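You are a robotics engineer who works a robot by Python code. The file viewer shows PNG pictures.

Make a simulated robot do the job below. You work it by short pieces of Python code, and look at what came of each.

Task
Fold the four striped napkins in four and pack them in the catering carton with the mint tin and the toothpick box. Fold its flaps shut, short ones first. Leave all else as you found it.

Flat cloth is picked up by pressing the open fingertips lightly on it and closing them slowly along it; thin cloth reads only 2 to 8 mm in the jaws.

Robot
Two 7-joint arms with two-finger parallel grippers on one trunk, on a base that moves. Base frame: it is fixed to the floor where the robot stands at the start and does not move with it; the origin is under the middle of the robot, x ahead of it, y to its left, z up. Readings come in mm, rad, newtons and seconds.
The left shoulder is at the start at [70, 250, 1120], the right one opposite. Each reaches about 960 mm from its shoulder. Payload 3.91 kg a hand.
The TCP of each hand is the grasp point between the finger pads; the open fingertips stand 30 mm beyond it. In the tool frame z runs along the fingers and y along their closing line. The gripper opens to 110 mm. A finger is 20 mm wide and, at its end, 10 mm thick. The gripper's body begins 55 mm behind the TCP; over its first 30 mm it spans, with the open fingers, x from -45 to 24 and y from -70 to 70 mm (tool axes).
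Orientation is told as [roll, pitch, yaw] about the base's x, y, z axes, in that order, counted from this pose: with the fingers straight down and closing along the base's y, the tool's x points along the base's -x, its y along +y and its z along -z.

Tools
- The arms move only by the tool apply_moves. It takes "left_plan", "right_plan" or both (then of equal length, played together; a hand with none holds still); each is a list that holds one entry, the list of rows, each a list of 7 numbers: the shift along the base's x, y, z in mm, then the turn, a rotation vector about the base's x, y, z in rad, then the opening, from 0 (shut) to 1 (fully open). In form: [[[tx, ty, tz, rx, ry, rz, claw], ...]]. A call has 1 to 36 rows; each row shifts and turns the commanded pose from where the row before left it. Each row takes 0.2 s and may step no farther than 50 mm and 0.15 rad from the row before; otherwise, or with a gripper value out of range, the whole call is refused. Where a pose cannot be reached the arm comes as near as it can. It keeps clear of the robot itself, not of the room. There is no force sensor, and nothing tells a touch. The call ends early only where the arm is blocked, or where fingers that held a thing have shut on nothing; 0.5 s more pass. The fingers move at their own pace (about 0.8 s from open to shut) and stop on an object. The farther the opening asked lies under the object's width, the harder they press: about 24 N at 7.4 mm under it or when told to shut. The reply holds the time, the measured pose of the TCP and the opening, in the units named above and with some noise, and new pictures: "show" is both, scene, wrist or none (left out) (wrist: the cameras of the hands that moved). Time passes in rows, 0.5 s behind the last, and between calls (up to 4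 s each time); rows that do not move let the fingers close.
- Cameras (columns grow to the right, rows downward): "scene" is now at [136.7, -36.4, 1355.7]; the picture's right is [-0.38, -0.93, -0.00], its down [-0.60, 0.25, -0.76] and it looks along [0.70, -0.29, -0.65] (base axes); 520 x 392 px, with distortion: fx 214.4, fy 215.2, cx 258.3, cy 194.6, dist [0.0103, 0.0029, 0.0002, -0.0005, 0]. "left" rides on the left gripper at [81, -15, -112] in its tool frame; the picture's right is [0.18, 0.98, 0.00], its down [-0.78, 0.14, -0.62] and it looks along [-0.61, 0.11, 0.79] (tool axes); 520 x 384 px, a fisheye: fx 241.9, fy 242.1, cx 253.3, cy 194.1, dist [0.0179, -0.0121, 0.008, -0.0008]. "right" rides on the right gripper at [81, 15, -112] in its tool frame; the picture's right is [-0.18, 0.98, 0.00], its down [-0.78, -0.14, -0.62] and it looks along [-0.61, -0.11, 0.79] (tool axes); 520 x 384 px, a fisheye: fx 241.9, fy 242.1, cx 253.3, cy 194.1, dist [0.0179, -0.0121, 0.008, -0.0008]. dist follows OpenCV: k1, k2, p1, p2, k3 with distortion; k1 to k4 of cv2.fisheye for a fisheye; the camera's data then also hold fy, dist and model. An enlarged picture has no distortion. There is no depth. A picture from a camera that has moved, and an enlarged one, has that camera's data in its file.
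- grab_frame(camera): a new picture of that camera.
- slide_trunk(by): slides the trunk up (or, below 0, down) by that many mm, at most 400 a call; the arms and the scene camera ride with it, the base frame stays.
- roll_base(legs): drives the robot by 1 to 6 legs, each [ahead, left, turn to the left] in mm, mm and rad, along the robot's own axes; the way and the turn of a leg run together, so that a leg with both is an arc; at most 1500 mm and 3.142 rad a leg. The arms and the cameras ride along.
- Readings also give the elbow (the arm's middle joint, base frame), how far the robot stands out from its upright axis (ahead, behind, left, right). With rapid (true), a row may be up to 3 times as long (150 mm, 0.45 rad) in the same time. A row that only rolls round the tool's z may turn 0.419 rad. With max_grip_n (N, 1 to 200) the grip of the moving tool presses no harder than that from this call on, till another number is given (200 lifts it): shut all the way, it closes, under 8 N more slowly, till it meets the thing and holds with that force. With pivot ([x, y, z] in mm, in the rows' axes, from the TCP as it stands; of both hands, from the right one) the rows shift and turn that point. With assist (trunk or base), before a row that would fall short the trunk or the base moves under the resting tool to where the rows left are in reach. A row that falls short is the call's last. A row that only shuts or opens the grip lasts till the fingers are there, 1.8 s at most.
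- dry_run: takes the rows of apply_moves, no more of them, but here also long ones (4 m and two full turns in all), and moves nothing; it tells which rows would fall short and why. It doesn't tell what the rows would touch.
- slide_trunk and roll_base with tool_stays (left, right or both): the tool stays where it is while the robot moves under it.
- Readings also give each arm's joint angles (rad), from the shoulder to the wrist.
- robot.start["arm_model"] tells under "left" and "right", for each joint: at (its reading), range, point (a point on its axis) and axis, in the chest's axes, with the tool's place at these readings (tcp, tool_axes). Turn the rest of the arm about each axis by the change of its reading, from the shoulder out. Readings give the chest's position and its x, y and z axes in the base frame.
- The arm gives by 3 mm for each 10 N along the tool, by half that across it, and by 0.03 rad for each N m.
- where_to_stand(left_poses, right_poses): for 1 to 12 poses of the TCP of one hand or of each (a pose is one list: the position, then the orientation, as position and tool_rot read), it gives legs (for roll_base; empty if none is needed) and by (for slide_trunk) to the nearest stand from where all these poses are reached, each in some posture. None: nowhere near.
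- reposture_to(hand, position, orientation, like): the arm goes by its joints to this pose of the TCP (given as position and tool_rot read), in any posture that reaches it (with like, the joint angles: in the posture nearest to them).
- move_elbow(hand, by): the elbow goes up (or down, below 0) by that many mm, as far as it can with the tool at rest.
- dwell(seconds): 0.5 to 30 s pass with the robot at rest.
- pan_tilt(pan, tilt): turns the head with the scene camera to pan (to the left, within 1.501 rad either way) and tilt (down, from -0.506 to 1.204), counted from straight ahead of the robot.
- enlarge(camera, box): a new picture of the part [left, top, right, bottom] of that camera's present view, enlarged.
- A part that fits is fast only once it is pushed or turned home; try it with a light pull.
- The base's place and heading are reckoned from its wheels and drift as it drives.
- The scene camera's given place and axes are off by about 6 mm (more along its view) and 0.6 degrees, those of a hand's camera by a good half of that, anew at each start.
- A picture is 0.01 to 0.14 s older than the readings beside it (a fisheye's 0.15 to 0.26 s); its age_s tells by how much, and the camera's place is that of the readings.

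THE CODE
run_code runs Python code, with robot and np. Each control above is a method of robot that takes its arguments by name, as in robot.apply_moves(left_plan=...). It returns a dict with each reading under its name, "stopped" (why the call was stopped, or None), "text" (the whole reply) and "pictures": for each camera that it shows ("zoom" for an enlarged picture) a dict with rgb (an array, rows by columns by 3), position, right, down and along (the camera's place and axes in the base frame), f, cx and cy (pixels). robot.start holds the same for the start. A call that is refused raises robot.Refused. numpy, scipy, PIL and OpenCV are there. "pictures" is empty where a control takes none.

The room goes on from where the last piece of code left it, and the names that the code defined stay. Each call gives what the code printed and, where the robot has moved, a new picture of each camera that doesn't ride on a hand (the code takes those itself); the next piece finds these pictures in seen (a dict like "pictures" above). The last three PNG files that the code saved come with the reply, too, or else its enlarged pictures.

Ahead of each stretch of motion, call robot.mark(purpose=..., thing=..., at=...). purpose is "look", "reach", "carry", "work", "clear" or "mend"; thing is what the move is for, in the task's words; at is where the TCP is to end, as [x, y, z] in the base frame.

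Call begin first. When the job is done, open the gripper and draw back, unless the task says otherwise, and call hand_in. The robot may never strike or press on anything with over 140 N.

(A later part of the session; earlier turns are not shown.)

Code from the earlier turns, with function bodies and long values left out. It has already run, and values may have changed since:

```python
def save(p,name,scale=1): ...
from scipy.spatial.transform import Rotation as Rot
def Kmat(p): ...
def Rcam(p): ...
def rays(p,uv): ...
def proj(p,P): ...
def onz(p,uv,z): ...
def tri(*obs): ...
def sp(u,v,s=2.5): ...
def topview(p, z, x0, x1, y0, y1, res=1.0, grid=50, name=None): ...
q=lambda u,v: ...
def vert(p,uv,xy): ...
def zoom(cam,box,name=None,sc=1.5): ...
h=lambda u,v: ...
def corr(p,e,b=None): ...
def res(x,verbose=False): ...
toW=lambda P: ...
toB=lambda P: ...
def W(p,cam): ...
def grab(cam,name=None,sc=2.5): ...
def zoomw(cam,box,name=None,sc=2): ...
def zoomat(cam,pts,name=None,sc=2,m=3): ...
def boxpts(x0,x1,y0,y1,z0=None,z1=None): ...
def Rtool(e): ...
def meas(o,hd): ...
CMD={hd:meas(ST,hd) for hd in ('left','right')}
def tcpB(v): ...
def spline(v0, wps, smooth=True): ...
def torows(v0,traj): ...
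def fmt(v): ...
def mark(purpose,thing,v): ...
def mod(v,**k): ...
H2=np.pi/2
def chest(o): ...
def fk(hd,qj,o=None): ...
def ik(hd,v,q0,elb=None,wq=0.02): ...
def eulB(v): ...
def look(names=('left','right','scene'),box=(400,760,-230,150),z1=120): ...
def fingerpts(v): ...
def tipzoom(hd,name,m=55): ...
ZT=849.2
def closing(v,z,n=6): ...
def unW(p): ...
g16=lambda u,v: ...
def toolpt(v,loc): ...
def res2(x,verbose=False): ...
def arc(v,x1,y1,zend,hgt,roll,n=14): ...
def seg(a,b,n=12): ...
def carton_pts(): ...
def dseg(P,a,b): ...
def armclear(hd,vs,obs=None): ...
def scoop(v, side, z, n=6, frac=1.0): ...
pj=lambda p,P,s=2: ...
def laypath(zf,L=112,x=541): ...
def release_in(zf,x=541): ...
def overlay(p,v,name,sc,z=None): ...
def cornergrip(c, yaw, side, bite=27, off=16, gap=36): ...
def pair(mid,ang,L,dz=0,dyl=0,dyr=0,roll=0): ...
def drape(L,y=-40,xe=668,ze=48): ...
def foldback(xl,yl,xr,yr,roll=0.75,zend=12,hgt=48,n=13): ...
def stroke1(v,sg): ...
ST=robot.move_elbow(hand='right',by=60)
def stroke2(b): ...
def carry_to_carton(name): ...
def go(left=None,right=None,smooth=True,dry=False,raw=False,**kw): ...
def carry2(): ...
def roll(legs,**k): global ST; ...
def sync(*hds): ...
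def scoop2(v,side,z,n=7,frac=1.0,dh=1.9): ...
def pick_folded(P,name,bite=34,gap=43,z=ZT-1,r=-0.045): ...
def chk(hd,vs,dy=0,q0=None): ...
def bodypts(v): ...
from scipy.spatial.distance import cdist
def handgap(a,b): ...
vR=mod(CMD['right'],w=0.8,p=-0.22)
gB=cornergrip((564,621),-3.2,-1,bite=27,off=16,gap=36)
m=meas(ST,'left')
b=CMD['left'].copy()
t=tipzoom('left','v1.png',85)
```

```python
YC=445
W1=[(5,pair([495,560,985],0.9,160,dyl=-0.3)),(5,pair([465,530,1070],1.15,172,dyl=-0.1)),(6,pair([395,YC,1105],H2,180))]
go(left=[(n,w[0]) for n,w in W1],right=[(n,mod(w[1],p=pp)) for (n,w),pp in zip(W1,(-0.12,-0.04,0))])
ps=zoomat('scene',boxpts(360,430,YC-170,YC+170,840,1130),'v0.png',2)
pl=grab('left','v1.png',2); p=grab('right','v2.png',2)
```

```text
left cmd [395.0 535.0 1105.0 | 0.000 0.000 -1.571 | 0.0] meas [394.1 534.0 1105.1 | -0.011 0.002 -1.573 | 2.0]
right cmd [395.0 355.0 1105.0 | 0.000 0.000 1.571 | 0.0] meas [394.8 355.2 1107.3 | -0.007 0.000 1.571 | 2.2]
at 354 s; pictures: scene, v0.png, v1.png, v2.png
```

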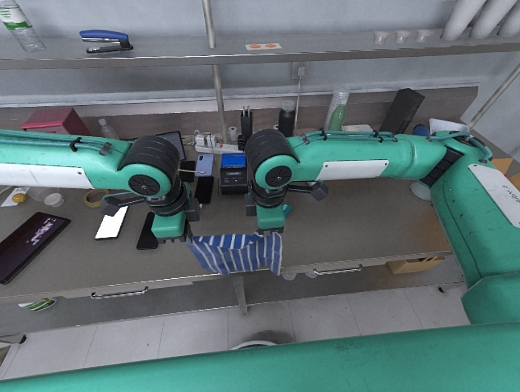

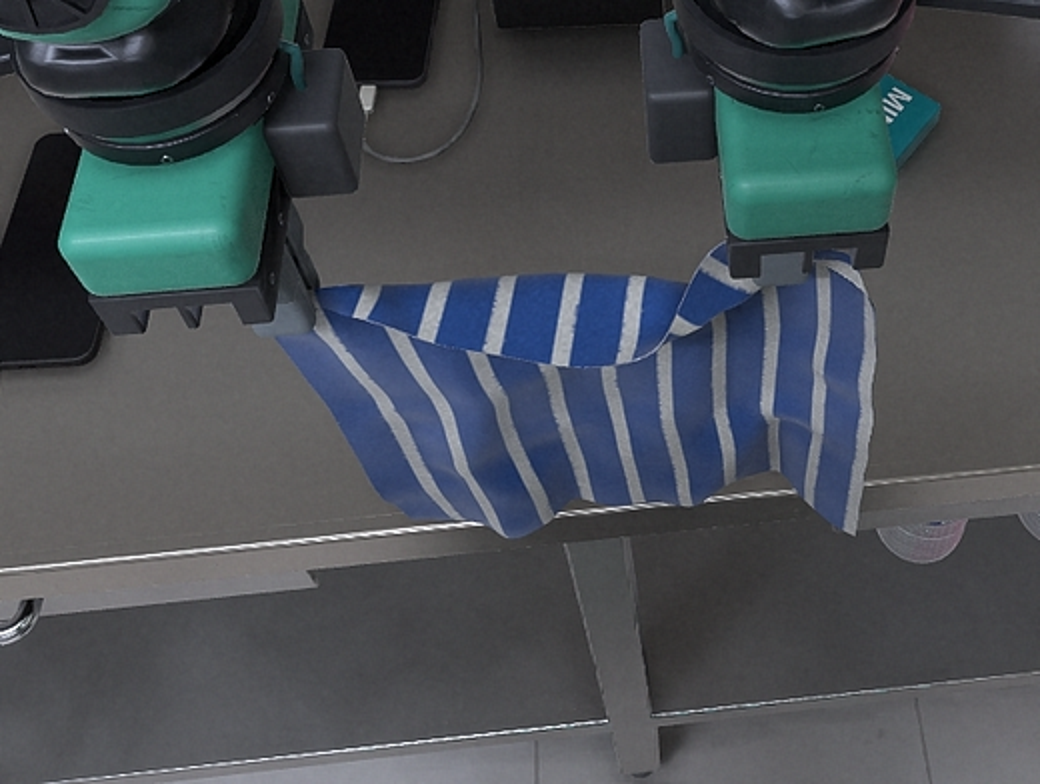

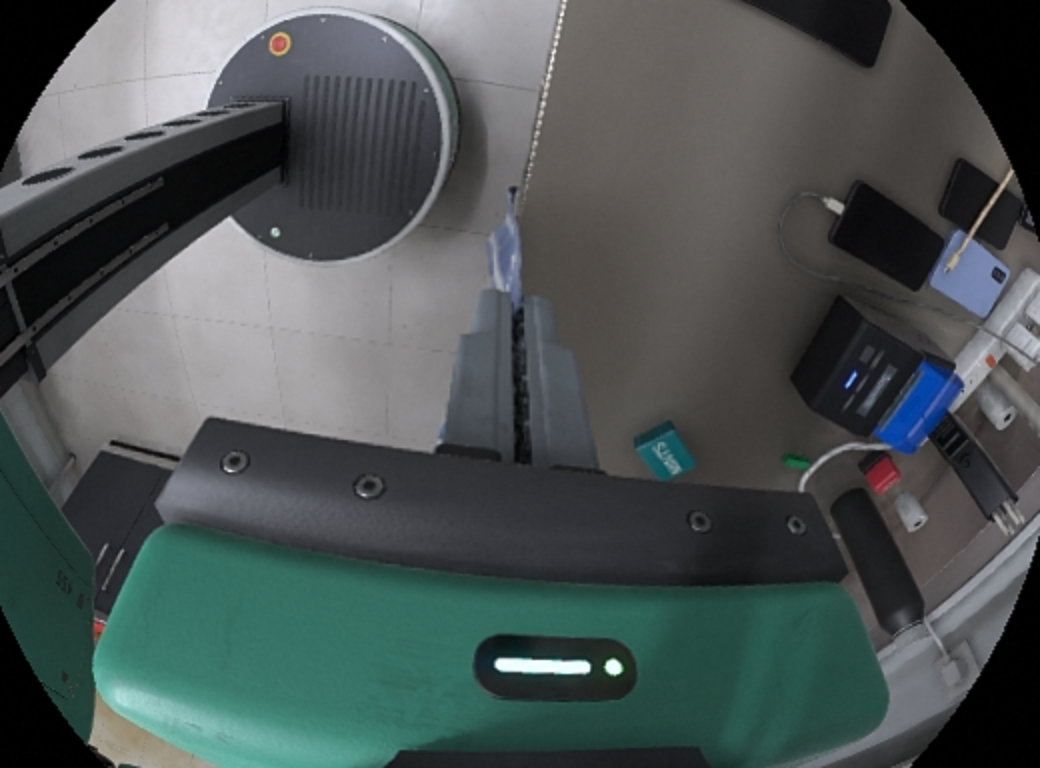

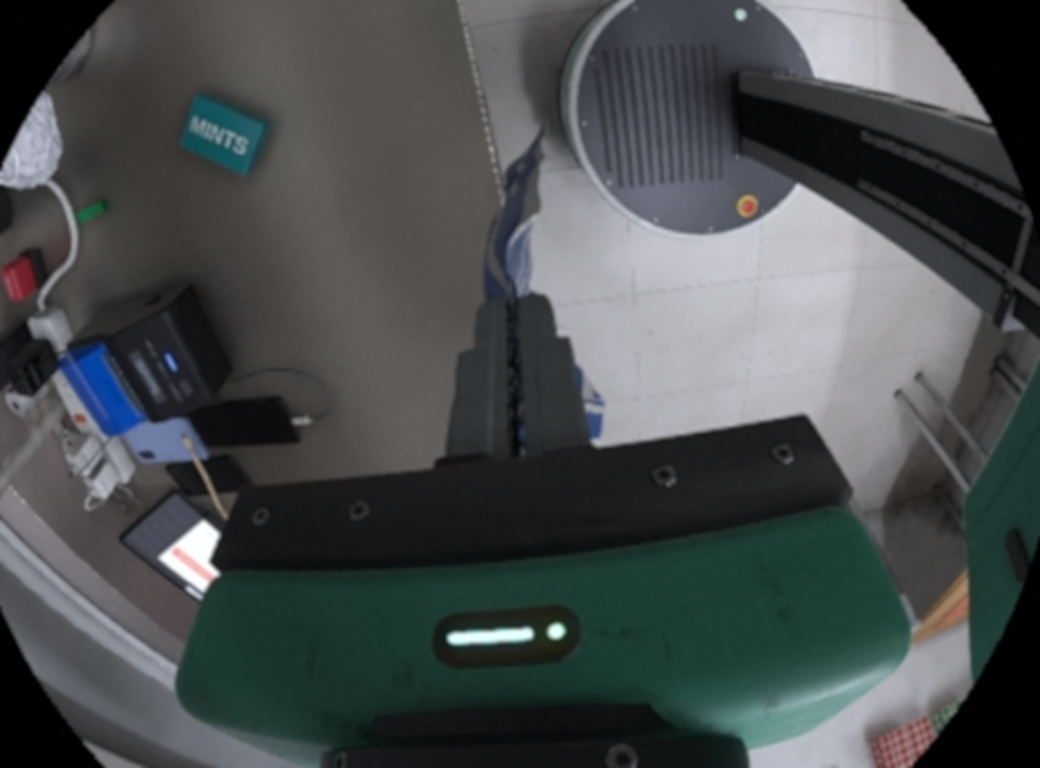

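```python
Z1=zoomat('scene',boxpts(380,410,300,410,1050,1130),'v0.png',2)
Z2=zoomw('right',[215,55,305,160],'v1.png',2)
print(fmt(meas(ST,'right')))
for nm,uv in dict(wb=(856,534),wt=(868,290),lb=(385,503),lt=(277,342)).items():
    # intersect with the plane x=392
    a=onz(ps,[h(*uv)],1100)[0]; o=ps['position']; d=a-o; print(nm,(o+d*(392-o[0])/d[0]).round(1))
```

```text
[394.8 355.2 1107.3 | -0.007 0.000 1.571 | 2.2]
wb [392.  305.7 824.5]
wt [ 392.   320.4 1086. ]
lb [392.  535.7 922.9]
lt [ 392.   545.4 1083.7]
at 355 s; pictures: v0.png, v1.png
```

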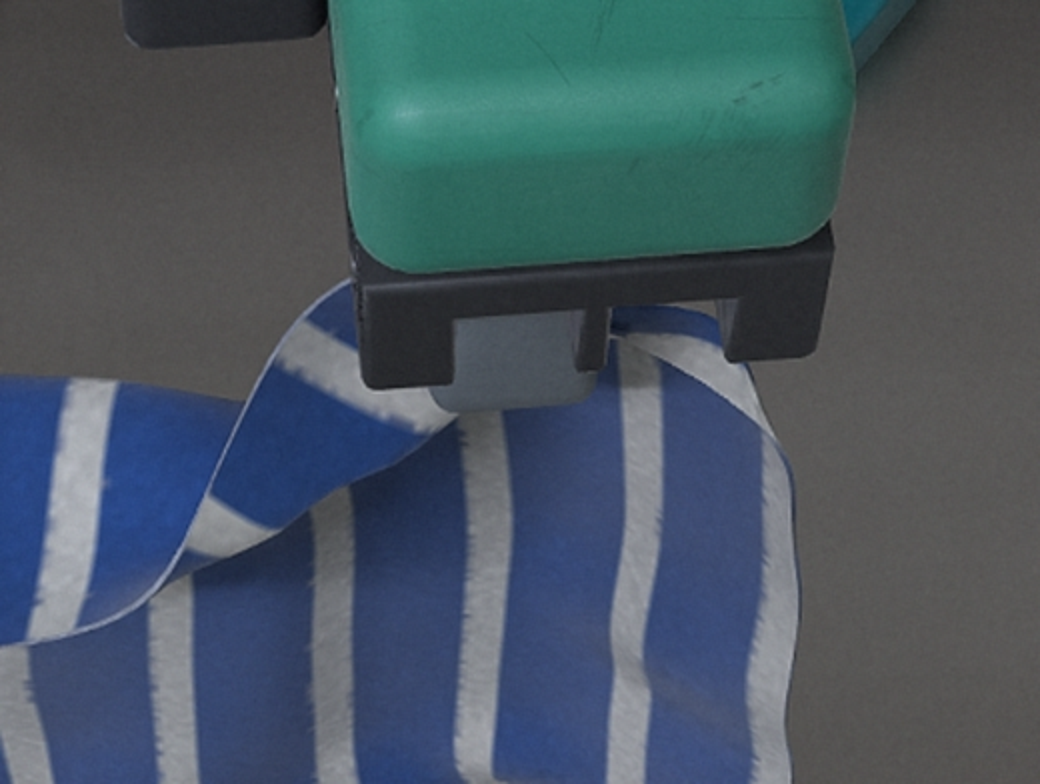

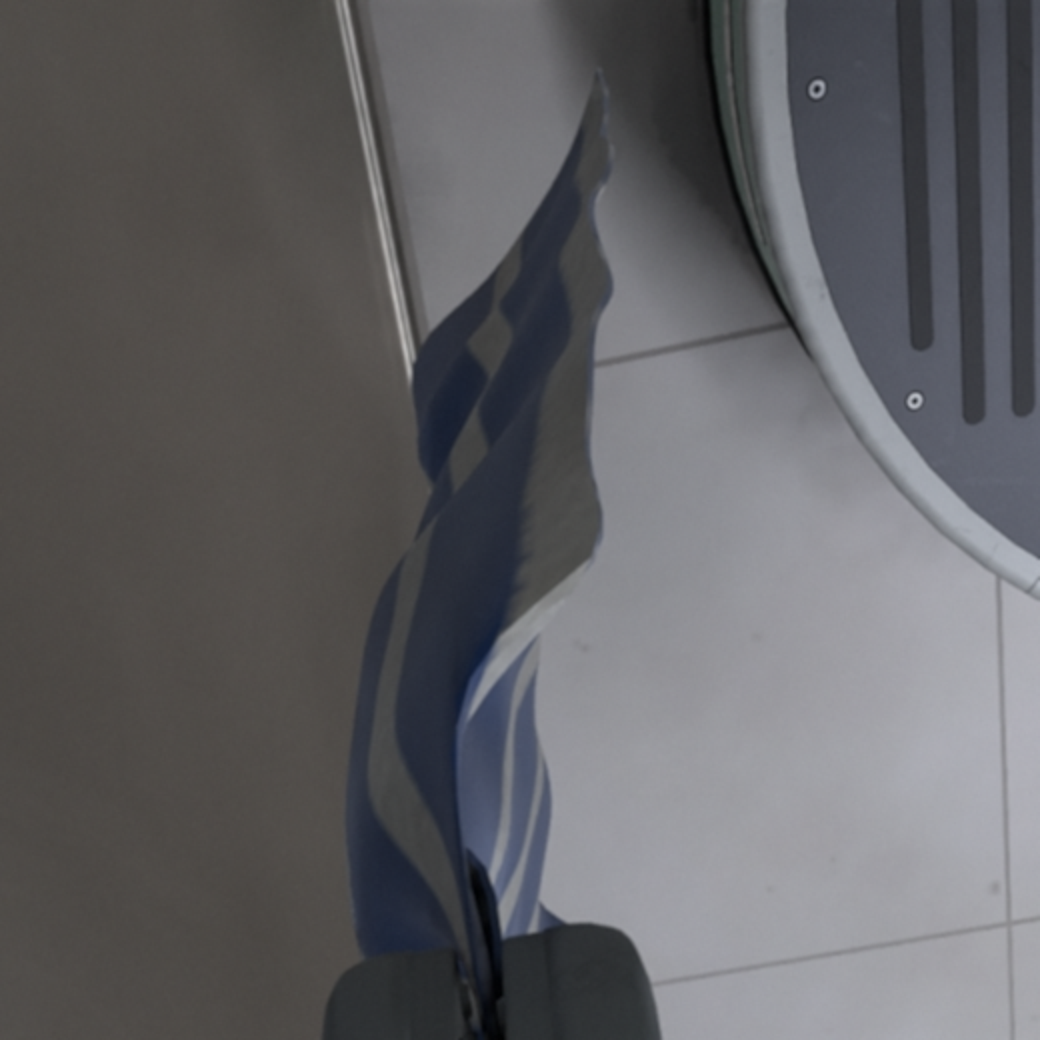

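```python
a,b=pair([395,YC,1105],H2,184)
go(left=[(4,mod(a,p=-0.1))],right=[(4,mod(b,p=-0.42))])
ps=zoomat('scene',boxpts(360,430,YC-170,YC+170,840,1130),'v0.png',2)
Z1=zoomat('scene',boxpts(380,410,300,410,1050,1130),'v1.png',2)
```

```text
left cmd [395.0 537.0 1105.0 | 0.000 -0.100 -1.571 | 0.0] meas [393.1 536.1 1104.6 | -0.009 -0.098 -1.570 | 2.0]
right cmd [395.0 353.0 1105.0 | 0.000 -0.420 1.571 | 0.0] meas [394.2 352.5 1107.6 | -0.010 -0.417 1.575 | 2.2]
at 357 s; pictures: scene, v0.png, v1.png
```

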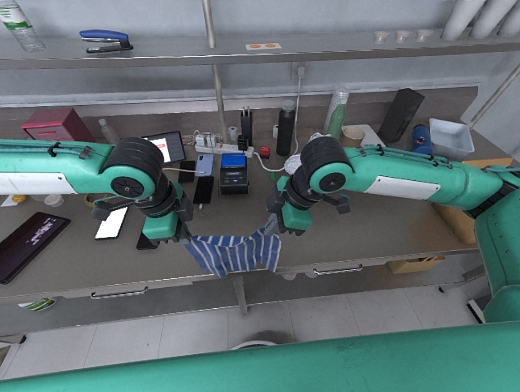

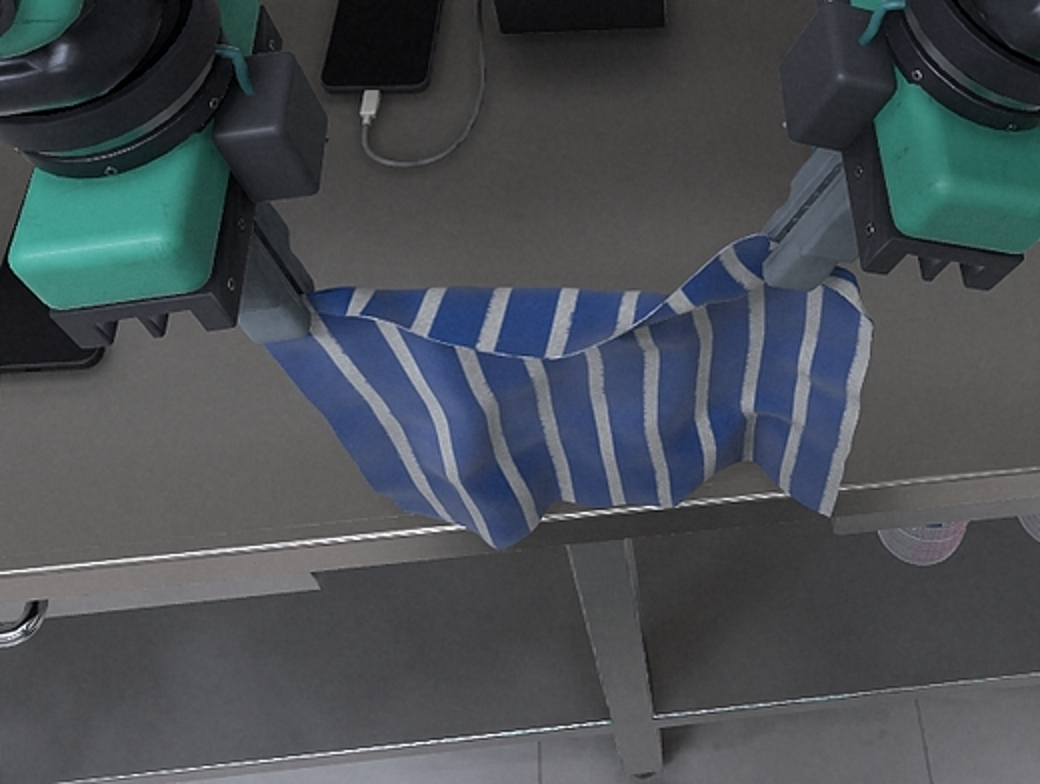

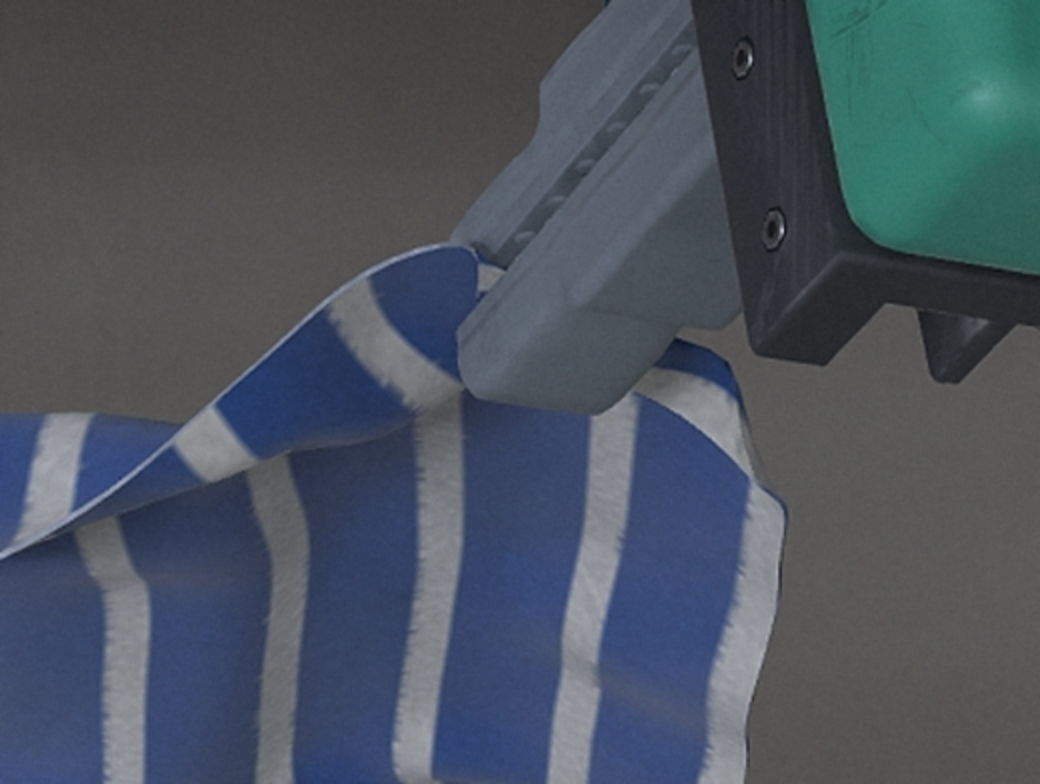

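```python
def hp(hd,x,y,z,roll,pitch,g=0,dyaw=0):
    sg=1 if hd=='left' else -1
    R=Rot.from_euler('x',sg*roll)*Rot.from_euler('y',pitch)
    e=R.as_euler('xyz')
    return np.array([x,y,z,e[0],e[1],e[2]-sg*H2+dyaw,g])
def pair2(x,y,z,L,roll,pl,pr): return hp('left',x,y+L/2,z,roll,pl),hp('right',x,y-L/2,z+3,roll,pr)
print(Rtool(hp('right',0,0,0,0.5,-0.5)[3:6]).round(2))
Y2=YC+6
D=[(4,pair2(398,YC,ZT+200,185,0,-0.16,-0.52)),(4,pair2(462,YC+2,ZT+150,185,-0.15,-0.2,-0.58)),(5,pair2(575,Y2,ZT+85,185,-0.35,-0.2,-0.58)),(5,pair2(652,Y2,ZT+48,185,-0.4,-0.2,-0.58))]
go(left=[(n,w[0]) for n,w in D],right=[(n,w[1]) for n,w in D],dry=True)
chk('right',[w[1] for n,w in D]); chk('left',[w[0] for n,w in D])
v=D[-1][1][1]; R=Rtool(v[3:6]); print('cam',v[:3]+R@[81,15,-142], 'body low',bodypts(v)[:,2].min()-ZT)
v=D[-1][1][0]; R=Rtool(v[3:6]); print('cam',v[:3]+R@[81,-15,-142], 'body low',bodypts(v)[:,2].min()-ZT, bodypts(v)[:,0].max())
# printer position
pp=zoomat('scene',boxpts(680,860,360,620,ZT,ZT+80),'v0.png',2)
```

```text
[[ 0.2 -0.9  0.4]
 [-0.9 -0.   0.5]
 [-0.4 -0.5 -0.8]]
left n 18 max step 29.6 0.05
right n 18 max step 29.4 0.051
every row is in reach
right [398.0 352.5 1052.2 | 0.000 -0.520 1.571 | 0.0] [1.07, 0.81, -1.28, 2.32, 1.34, -1.22, -0.14] err 0.0 elbow [ 329. -117. 1188.]
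right [462.0 354.5 1002.2 | 0.179 -0.573 1.473 | 0.0] [1.0, 0.75, -1.26, 2.02, 1.52, -1.17, -0.41] err 0.0 elbow [ 331. -100. 1162.]
right [575.0 358.5 937.2 | 0.411 -0.541 1.350 | 0.0] [1.0, 0.52, -1.23, 1.43, 1.73, -1.33, -0.73] err 0.0 elbow [ 376.  -23. 1134.]
right [652.0 358.5 900.2 | 0.468 -0.529 1.321 | 0.0] [1.05, 0.32, -1.22, 0.96, 1.77, -1.42, -0.97] err 0.0 elbow [ 410.   52. 1135.]
left [398.0 537.5 1049.2 | 0.000 -0.160 -1.571 | 0.0] [1.61, 0.81, -1.79, 2.33, 1.46, -1.26, -0.04] err 0.0 elbow [ 363.  937. 1325.]
left [462.0 539.5 999.2 | -0.153 -0.198 -1.541 | 0.0] [1.5, 0.77, -1.78, 2.03, 1.61, -1.22, -0.33] err 0.0 elbow [ 373.  924. 1293.]
left [575.0 543.5 934.2 | -0.357 -0.188 -1.501 | 0.0] [1.36, 0.56, -1.73, 1.43, 1.83, -1.36, -0.73] err 0.0 elbow [ 415.  854. 1243.]
left [652.0 543.5 897.2 | -0.407 -0.184 -1.492 | 0.0] [1.3, 0.35, -1.7, 0.95, 1.89, -1.46, -0.99] err 0.0 elbow [ 441.  777. 1215.]
cam [667.2 212.9 974.6] body low 74.77669783858846
cam [ 686.1  651.1 1016.4] body low 90.74212146525701 824.9555107920369
at 357 s; pictures: scene, v0.png
```

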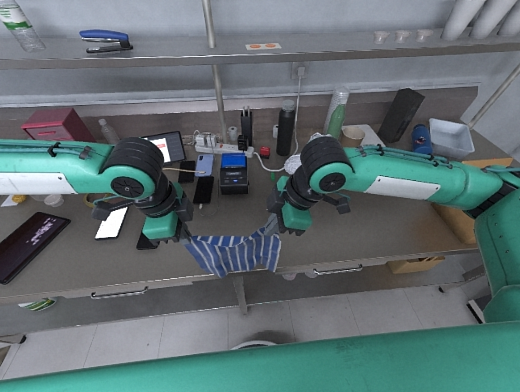

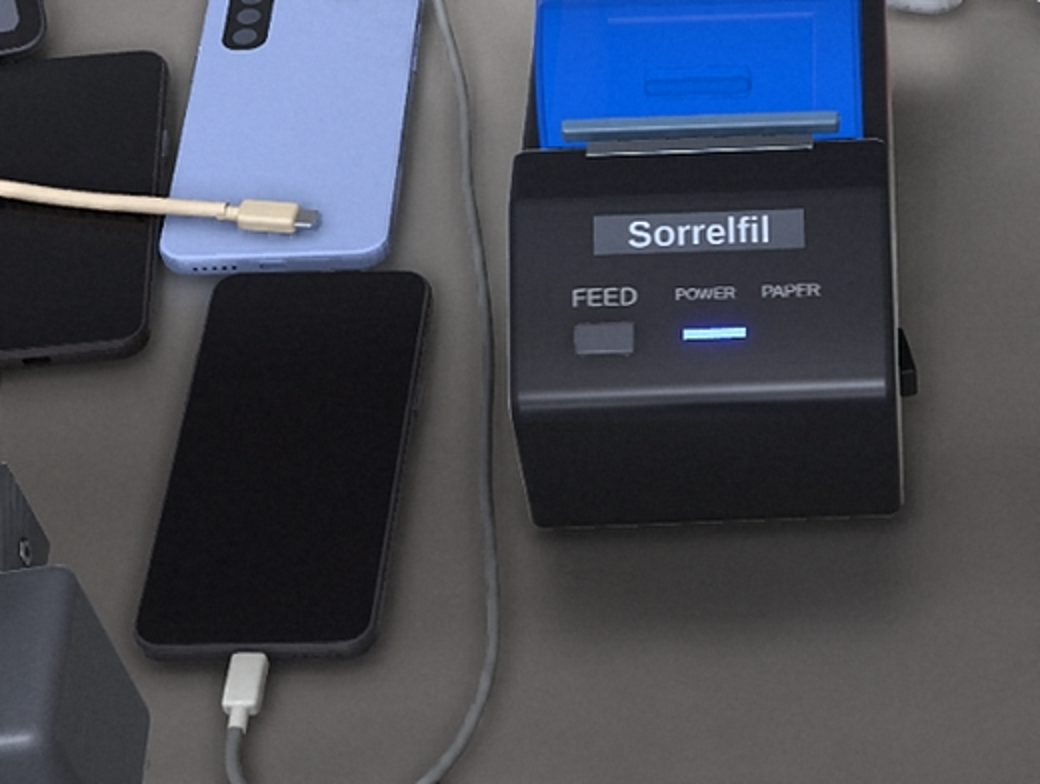

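```python
print(onz(pp,[h(537,527),h(903,513)],ZT))
for z in (70,80,90): print(z,onz(pp,[h(515,405),h(895,390)],ZT+z))
PR=np.array([[x,y,z] for x in np.linspace(745,900,12) for y in np.linspace(400,510,10) for z in (ZT+40,ZT+110)])
CUP=np.array([[782+40*np.cos(a),92+40*np.sin(a),930] for a in np.linspace(0,6.28,12)])
for i in (0,1): print(cdist(bodypts(D[-1][1][i]),PR).min(),cdist(bodypts(D[-1][1][i]),CUP).min())
```

```text
[[745.  497.7 849.2]
 [740.3 385.2 849.2]]
70 [[730.9 494.8 919.2]
 [726.6 385.8 919.2]]
80 [[721.4 493.3 929.2]
 [717.2 386.  929.2]]
90 [[711.9 491.7 939.2]
 [707.8 386.2 939.2]]
7.8120276537465765 385.78748607478883
50.44315781059755 126.99169013162224
at 357 s; pictures: none, as the robot has not moved
```

```python
D=[(4,pair2(398,YC,ZT+200,185,0,-0.16,-0.52)),(4,pair2(462,YC+2,ZT+150,185,-0.15,-0.2,-0.58)),(5,pair2(572,Y2,ZT+88,185,-0.3,-0.2,-0.58)),(5,pair2(646,Y2,ZT+54,185,-0.3,-0.2,-0.58))]
for i in (0,1): print(cdist(bodypts(D[-1][1][i]),PR).min())
mark('work','blue napkin',D[-1][1][1])
go(left=[(n,w[0]) for n,w in D],right=[(n,w[1]) for n,w in D])
ps=zoomat('scene',boxpts(410,680,YC-160,YC+160,ZT,ZT+70),'v0.png',2)
pl=grab('left','v1.png',2); p=grab('right','v2.png',2)
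```

```text
11.56171688124871
52.95949921773599
left cmd [646.0 543.5 903.2 | -0.306 -0.191 -1.511 | 0.0] meas [644.6 543.0 903.0 | -0.311 -0.190 -1.514 | 2.0]
right cmd [646.0 358.5 906.2 | 0.354 -0.551 1.380 | 0.0] meas [646.4 358.1 908.4 | 0.345 -0.550 1.380 | 2.2]
at 362 s; pictures: scene, v0.png, v1.png, v2.png
```

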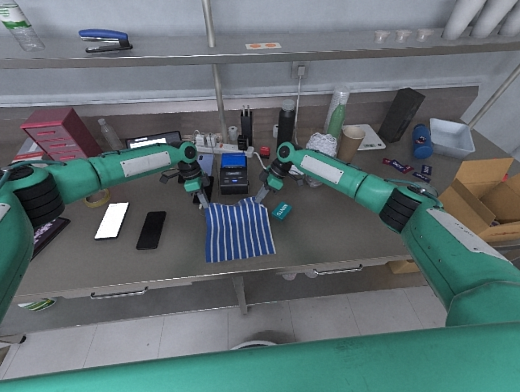

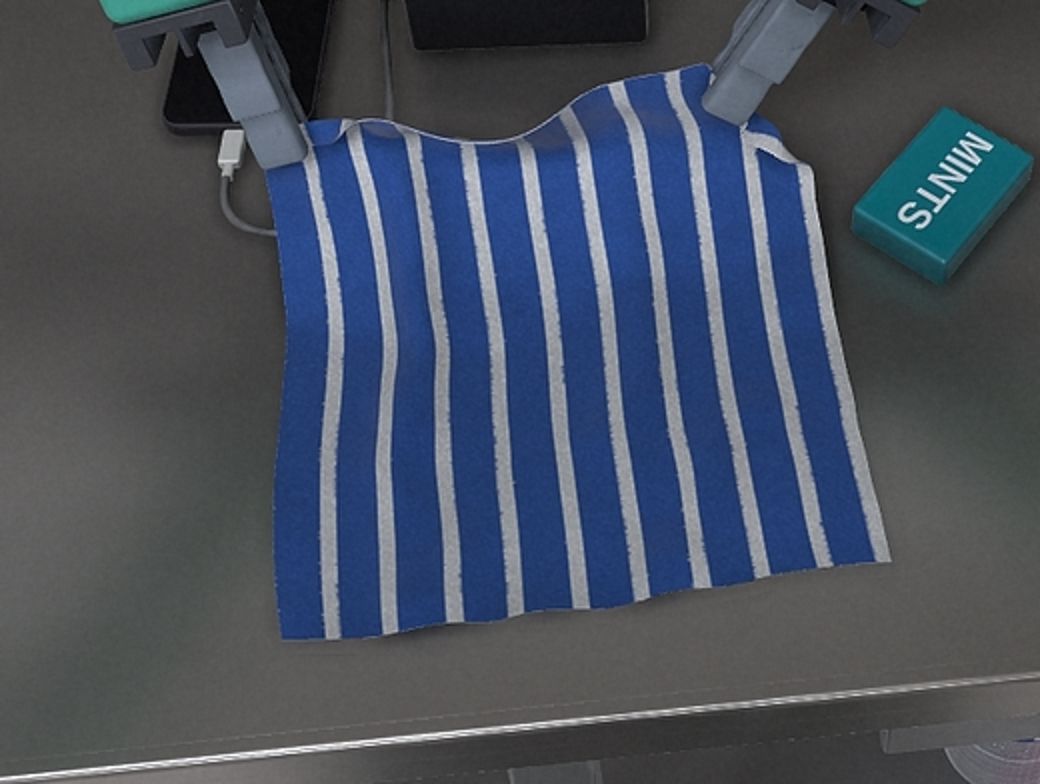

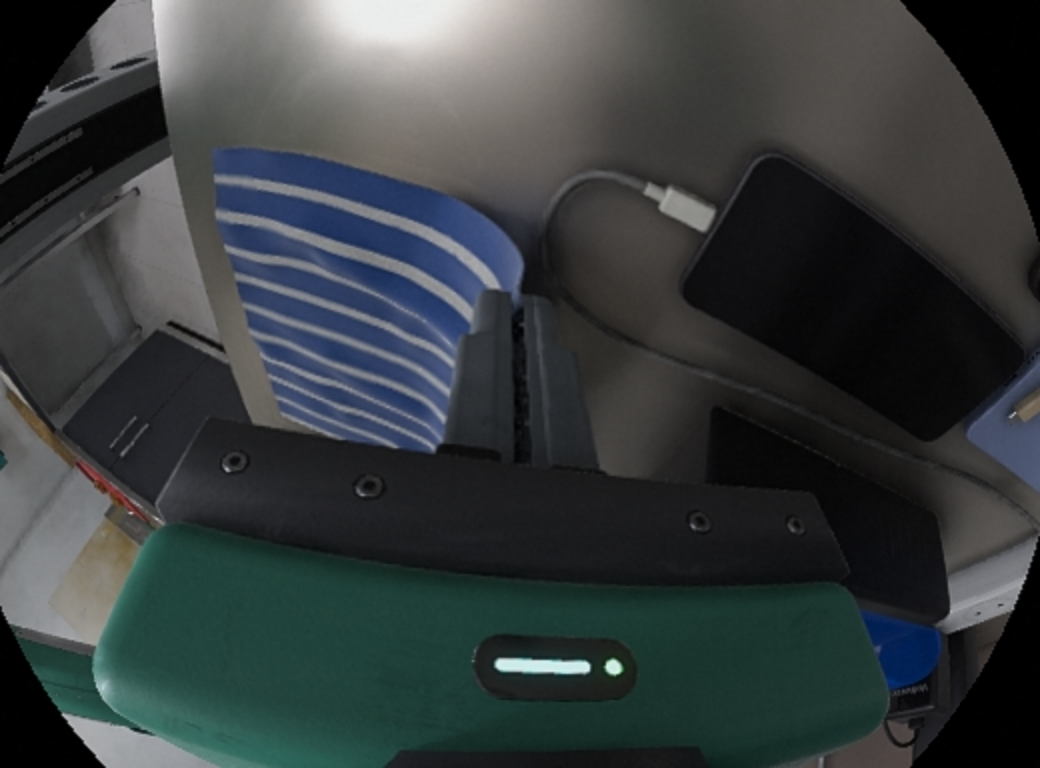

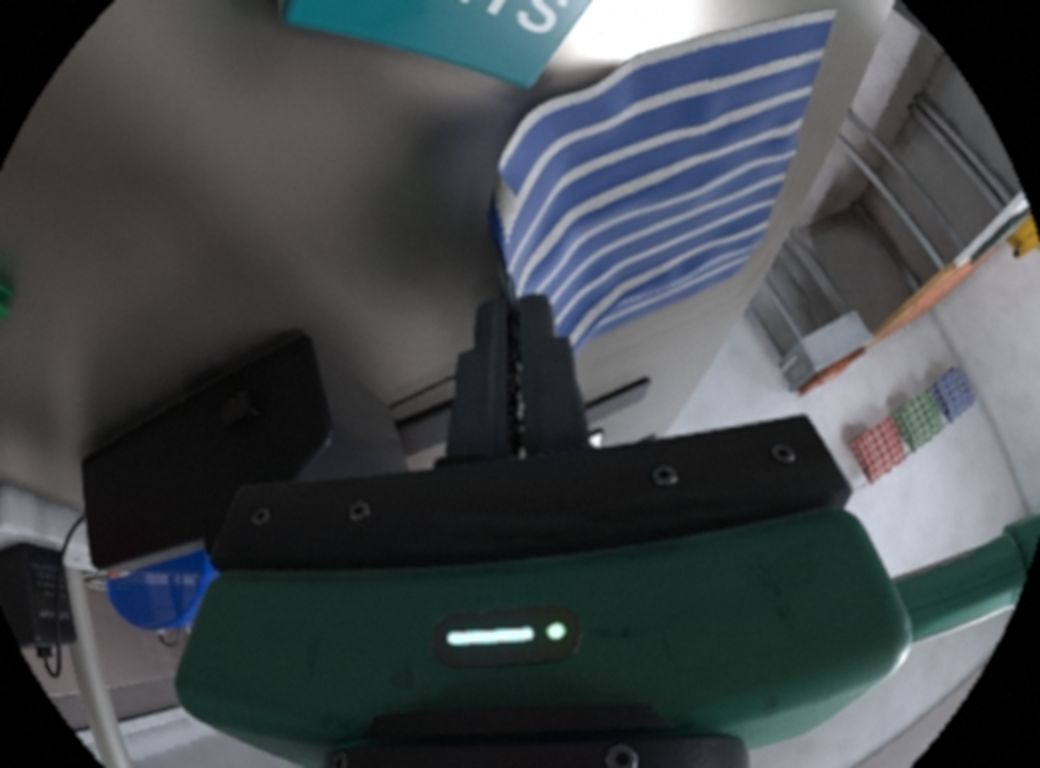

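```python
N=onz(ps,[h(282,639),h(890,561),h(585,607)],ZT+1); print(N)
Nl=onz(pl,[h(213,150)],ZT+1); Nr=onz(p,[h(836,10)],ZT+1); print(Nl,Nr)
print(onz(ps,[h(274,500),h(285,330),h(858,420),h(832,300)],ZT+1))
```

```text
[[449.7 544.  850.2]
 [459.6 306.8 850.2]
 [451.7 427.6 850.2]]
[[451.  545.2 850.2]] [[459.2 306.3 850.2]]
[[508.8 550.9 850.2]
 [589.4 551.5 850.2]
 [523.  311.  850.2]
 [582.6 314.3 850.2]]
at 362 s; pictures: none, as the robot has not moved
```

```python
xl,yl,xr,yr=474.5,532.5,487,348
def fb(hd,x1,y1,pit,zend,roll):
    v=CMD[hd]; f=lambda a:(v[0]+(x1-v[0])*a,v[1]+(y1-v[1])*a); dz=3 if hd=='right' else 0
    return [(4,hp(hd,*f(.33),ZT+80+dz,0.05,pit)),(4,hp(hd,*f(.72),ZT+68+dz,roll*0.6,pit)),(5,hp(hd,x1,y1,ZT+zend,roll,pit))]
FL=fb('left',xl,yl,-0.2,15,0.7); FR=fb('right',xr,yr,-0.55,19,0.7)
go(left=FL,right=FR,dry=True)
chk('right',[w for n,w in FR]); chk('left',[w for n,w in FL])
for v,s in ((FL[-1][1],-15),(FR[-1][1],15)):
    B=bodypts(v); on=B[B[:,0]>395]; print('cam',v[:3]+Rtool(v[3:6])@[81,s,-142],'low',B[:,2].min()-ZT,on[:,2].min()-ZT)
```

```text
left n 13 max step 21.7 0.105
right n 13 max step 20.2 0.106
every row is in reach
right [593.5 355.0 932.2 | -0.059 -0.549 1.601 | 0.0] [0.98, 0.61, -1.26, 1.64, 1.39, -1.08, -0.7] err 0.0 elbow [ 358.  -53. 1135.]
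right [531.5 350.9 920.2 | -0.483 -0.498 1.816 | 0.0] [0.75, 0.74, -1.22, 2.0, 0.81, -0.92, -0.5] err 0.0 elbow [ 289.  -95. 1098.]
right [487.0 348.0 868.2 | -0.779 -0.411 1.947 | 0.0] [0.43, 0.75, -1.17, 2.06, 0.23, -0.75, -0.42] err 0.0 elbow [ 206.  -99. 1045.]
left [589.4 539.9 929.2 | 0.051 -0.200 -1.581 | 0.0] [1.38, 0.66, -1.77, 1.7, 1.43, -1.09, -0.51] err 0.0 elbow [ 397.  888. 1253.]
left [522.5 535.6 917.2 | 0.428 -0.182 -1.653 | 0.0] [1.2, 0.78, -1.74, 2.09, 0.7, -1.09, -0.08] err 0.0 elbow [ 351.  928. 1207.]
left [474.5 532.5 864.2 | 0.710 -0.153 -1.701 | 0.0] [0.94, 0.79, -1.8, 2.16, 0.04, -1.15, 0.16] err 0.0 elbow [ 310.  929. 1139.]
cam [383.7 640.1 948.7] low 26.10832184950027 62.8287300220486
cam [424.8 204.7 918.7] low 15.868869141432356 28.109005198948466
at 362 s; pictures: scene
```

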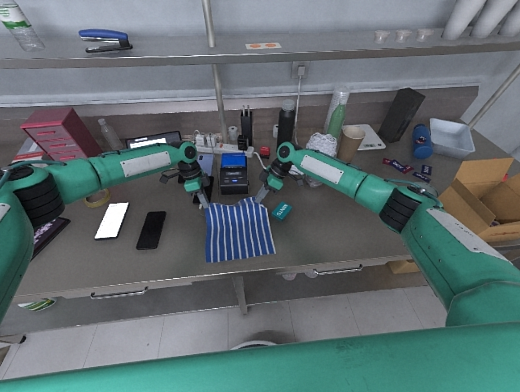

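```python
mark('work','blue napkin',FR[-1][1])
go(left=FL,right=FR)
ps=zoomat('scene',boxpts(420,620,YC-150,YC+130,ZT,ZT+40),'v0.png',2)
pl=grab('left','v1.png',2); p=grab('right','v2.png',2)
```

```text
left cmd [474.5 532.5 864.2 | 0.710 -0.153 -1.701 | 0.0] meas [473.5 532.6 863.5 | 0.700 -0.150 -1.701 | 2.0]
right cmd [487.0 348.0 868.2 | -0.779 -0.411 1.947 | 0.0] meas [486.0 348.8 871.1 | -0.782 -0.409 1.947 | 2.2]
at 366 s; pictures: scene, v0.png, v1.png, v2.png
```

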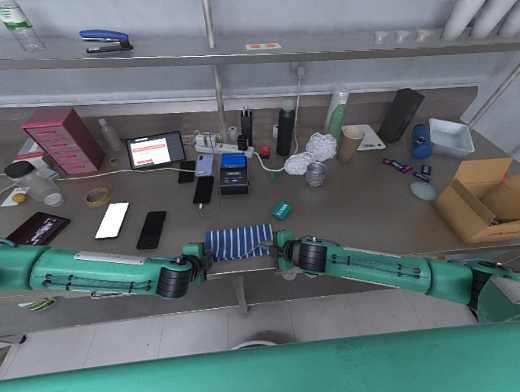

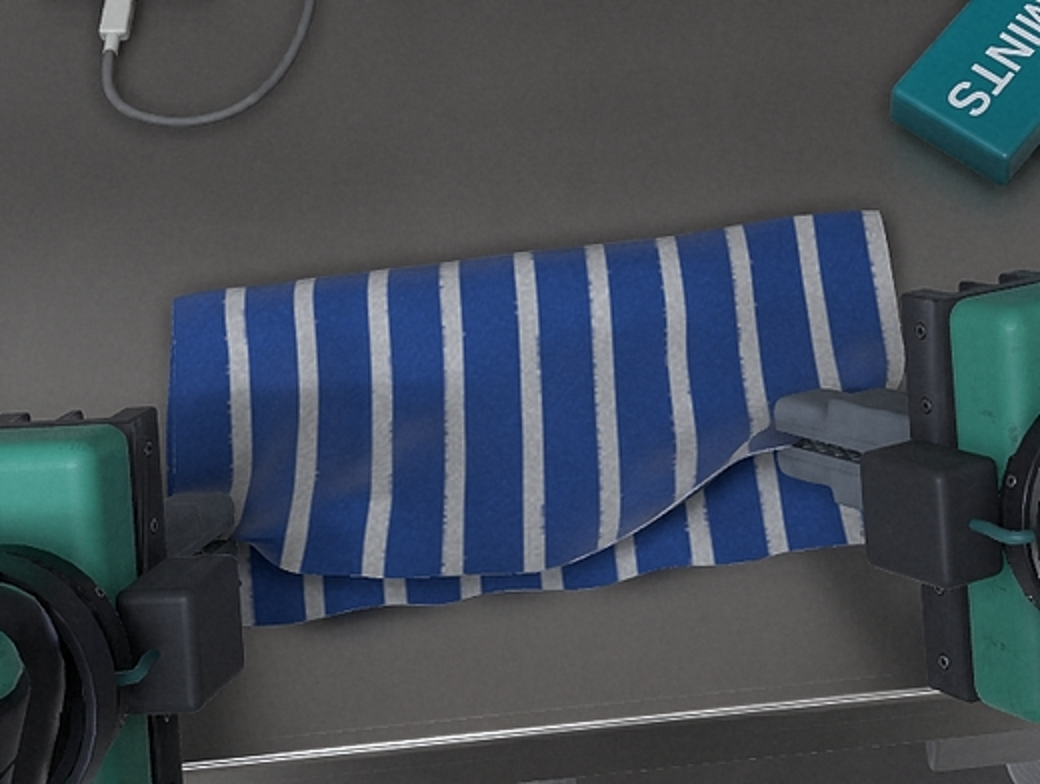

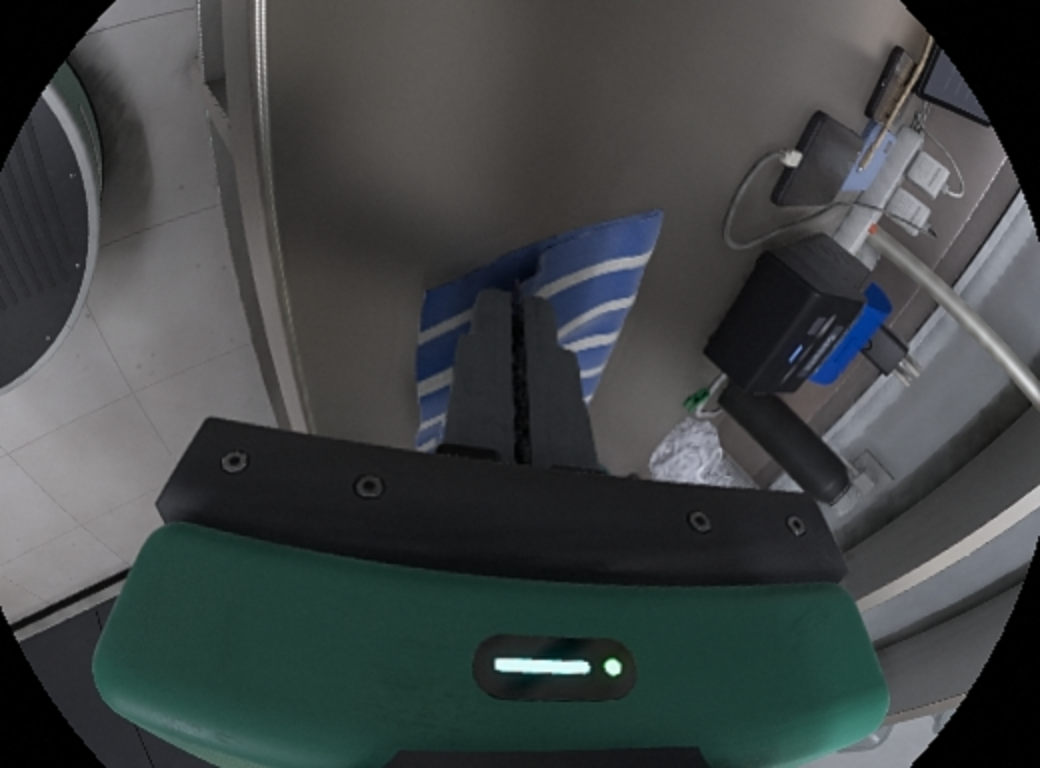

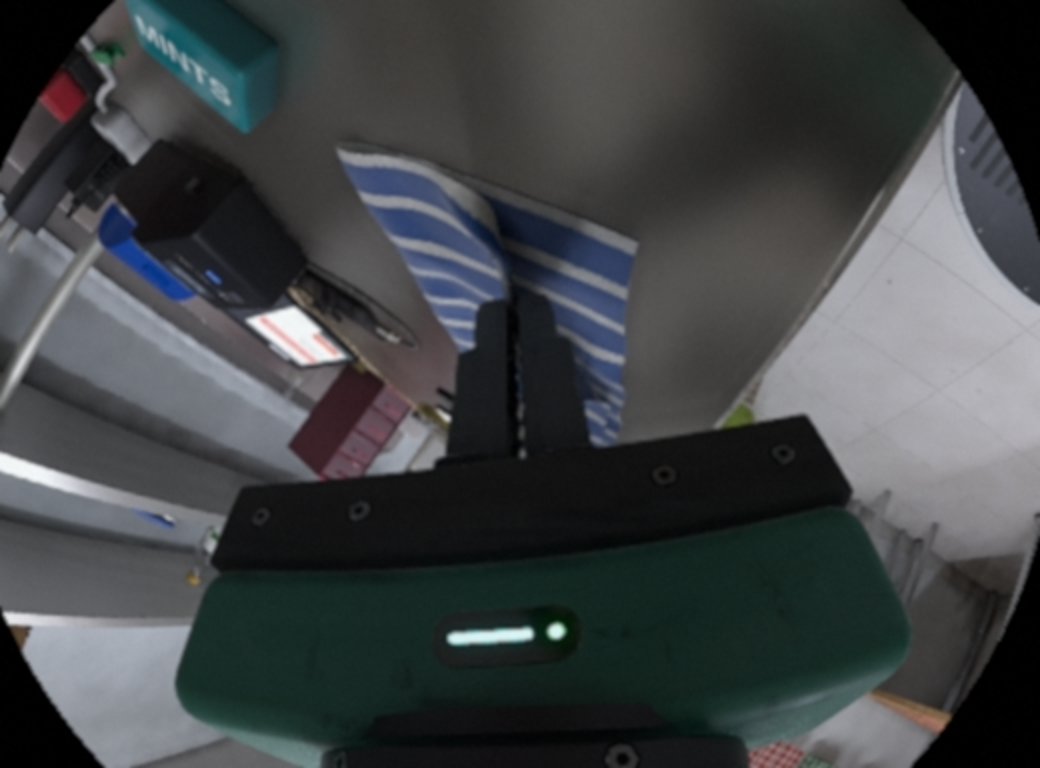

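```python
print(onz(ps,[h(174,298),h(525,252),h(880,210)],ZT+6)); print(onz(ps,[h(260,625),h(555,588),h(860,543)],ZT+1)); print(onz(ps,[h(375,577),h(455,575),h(535,571)],ZT+6))
print(onz(pl,[h(662,210)],ZT+5),onz(pl,[h(425,290)],ZT+1),onz(p,[h(337,147)],ZT+5),onz(p,[h(638,243)],ZT+1))
tipzoom('right','v0.png',70)
```

```text
[[563.9 552.  855.2]
 [571.  433.6 855.2]
 [576.5 310.4 855.2]]
[[447.9 519.3 850.2]
 [451.4 428.4 850.2]
 [457.3 332.1 850.2]]
[[457.9 483.6 855.2]
 [456.2 458.9 855.2]
 [455.2 434.2 855.2]]
[[554.7 556.9 854.2]] [[447.6 545.4 850.2]] [[576.  312.9 854.2]] [[454.5 307.2 850.2]]
at 366 s; pictures: v0.png
```

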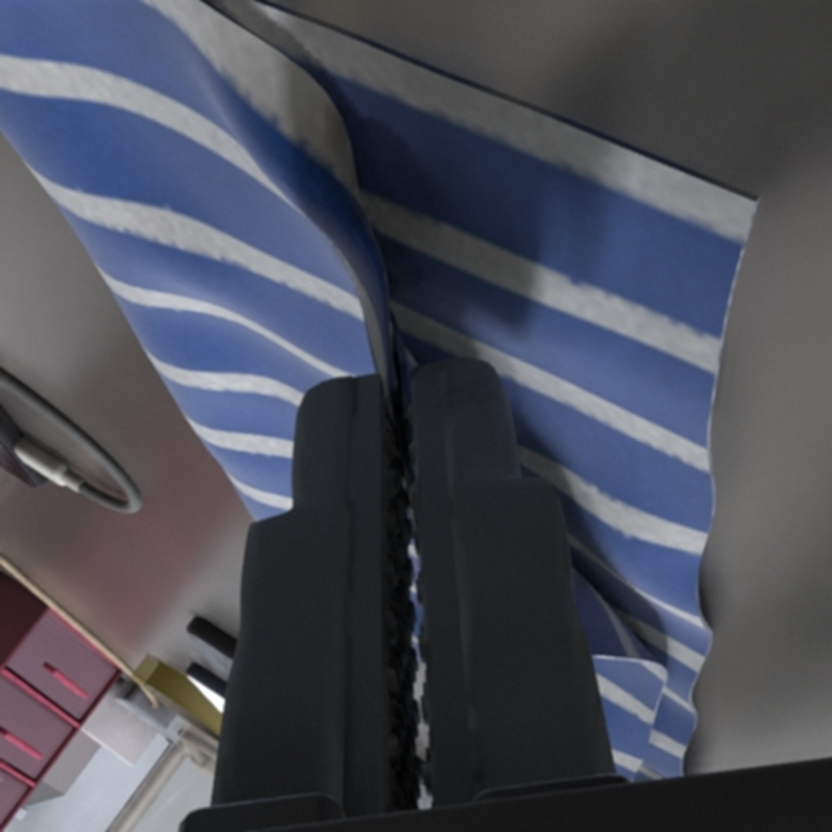

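```python
SL=[(3,hp('left',xl-8,yl,ZT+15,0.46,-0.1,26)),(3,hp('left',xl-27,yl,ZT+7,0.1,0,30)),(3,hp('left',xl-54,yl,ZT+3,0,0,32)),(2,hp('left',xl-58,yl,ZT+48,0,0,34))]
SR=[(3,hp('right',xr-8,yr-5,ZT+22,0.5,-0.35,28)),(3,hp('right',xr-30,yr-18,ZT+10,0.15,-0.1,32)),(3,hp('right',xr-60,yr-28,ZT+2.5,0,0,34)),(2,hp('right',xr-64,yr-30,ZT+48,0,0,34))]
mark('work','blue napkin',SR[-1][1])
go(left=SL[:1],right=SR[:1])
tipzoom('right','v0.png',90)
ps=zoomat('scene',boxpts(420,620,YC-150,YC+130,ZT,ZT+40),'v1.png',2)
```

```text
left cmd [466.5 532.5 864.2 | 0.462 -0.090 -1.615 | 26.0] meas [465.9 532.5 863.9 | 0.450 -0.092 -1.615 | 26.0]
right cmd [479.0 343.0 871.2 | -0.527 -0.306 1.744 | 28.0] meas [478.3 342.8 873.9 | -0.539 -0.304 1.746 | 28.2]
at 367 s; pictures: scene, v0.png, v1.png
```

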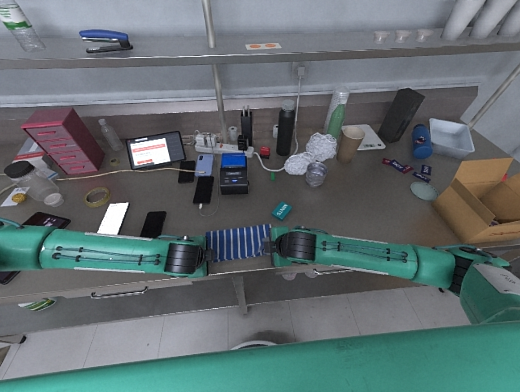

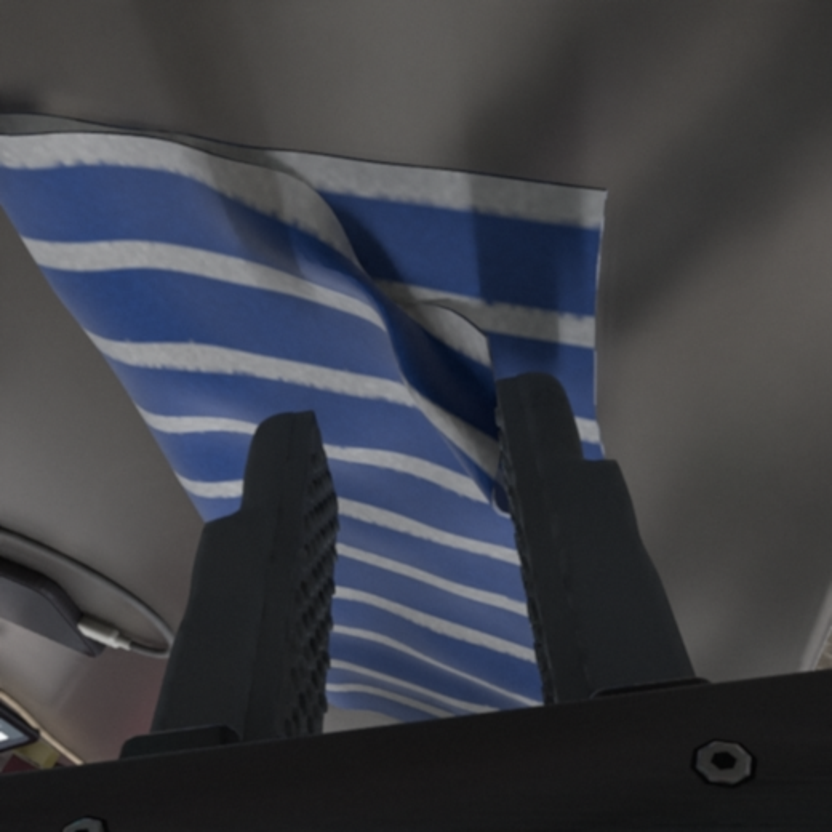

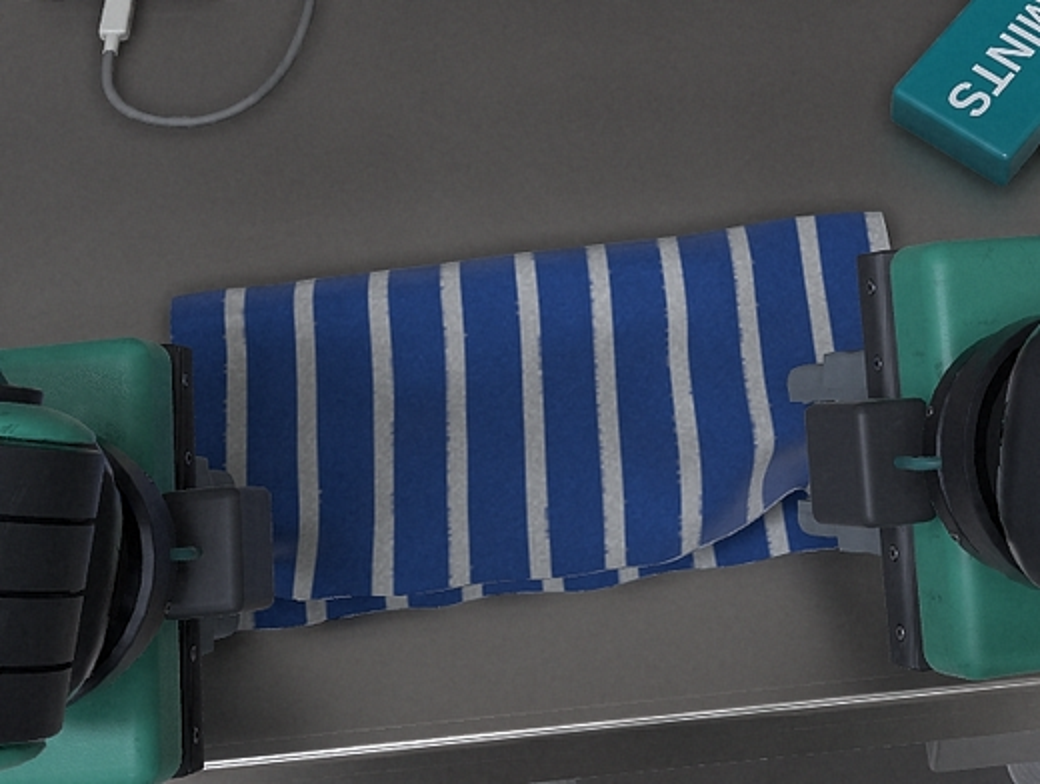

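```python
SR=[(4,hp('right',xr-24,yr-22,ZT+19,0.45,-0.25,28)),(4,hp('right',xr-44,yr-42,ZT+26,0.2,-0.1,32)),(2,hp('right',xr-50,yr-48,ZT+44,0.05,0,34))]
mark('clear','blue napkin',SR[-1][1])
go(left=[(4,SL[1][1]),(4,SL[2][1]),(2,SL[3][1])],right=SR)
tipzoom('right','v0.png',90)
ps=zoomat('scene',boxpts(420,620,YC-150,YC+130,ZT,ZT+40),'v1.png',2)
p=grab('right','v2.png',2)
```

```text
left cmd [416.5 532.5 897.2 | 0.000 0.000 -1.571 | 34.0] meas [416.0 532.3 897.7 | -0.005 -0.002 -1.568 | 35.0]
right cmd [437.0 300.0 893.2 | -0.050 0.000 1.571 | 34.0] meas [436.8 300.2 896.3 | -0.054 -0.003 1.572 | 34.3]
at 369 s; pictures: scene, v0.png, v1.png, v2.png
```

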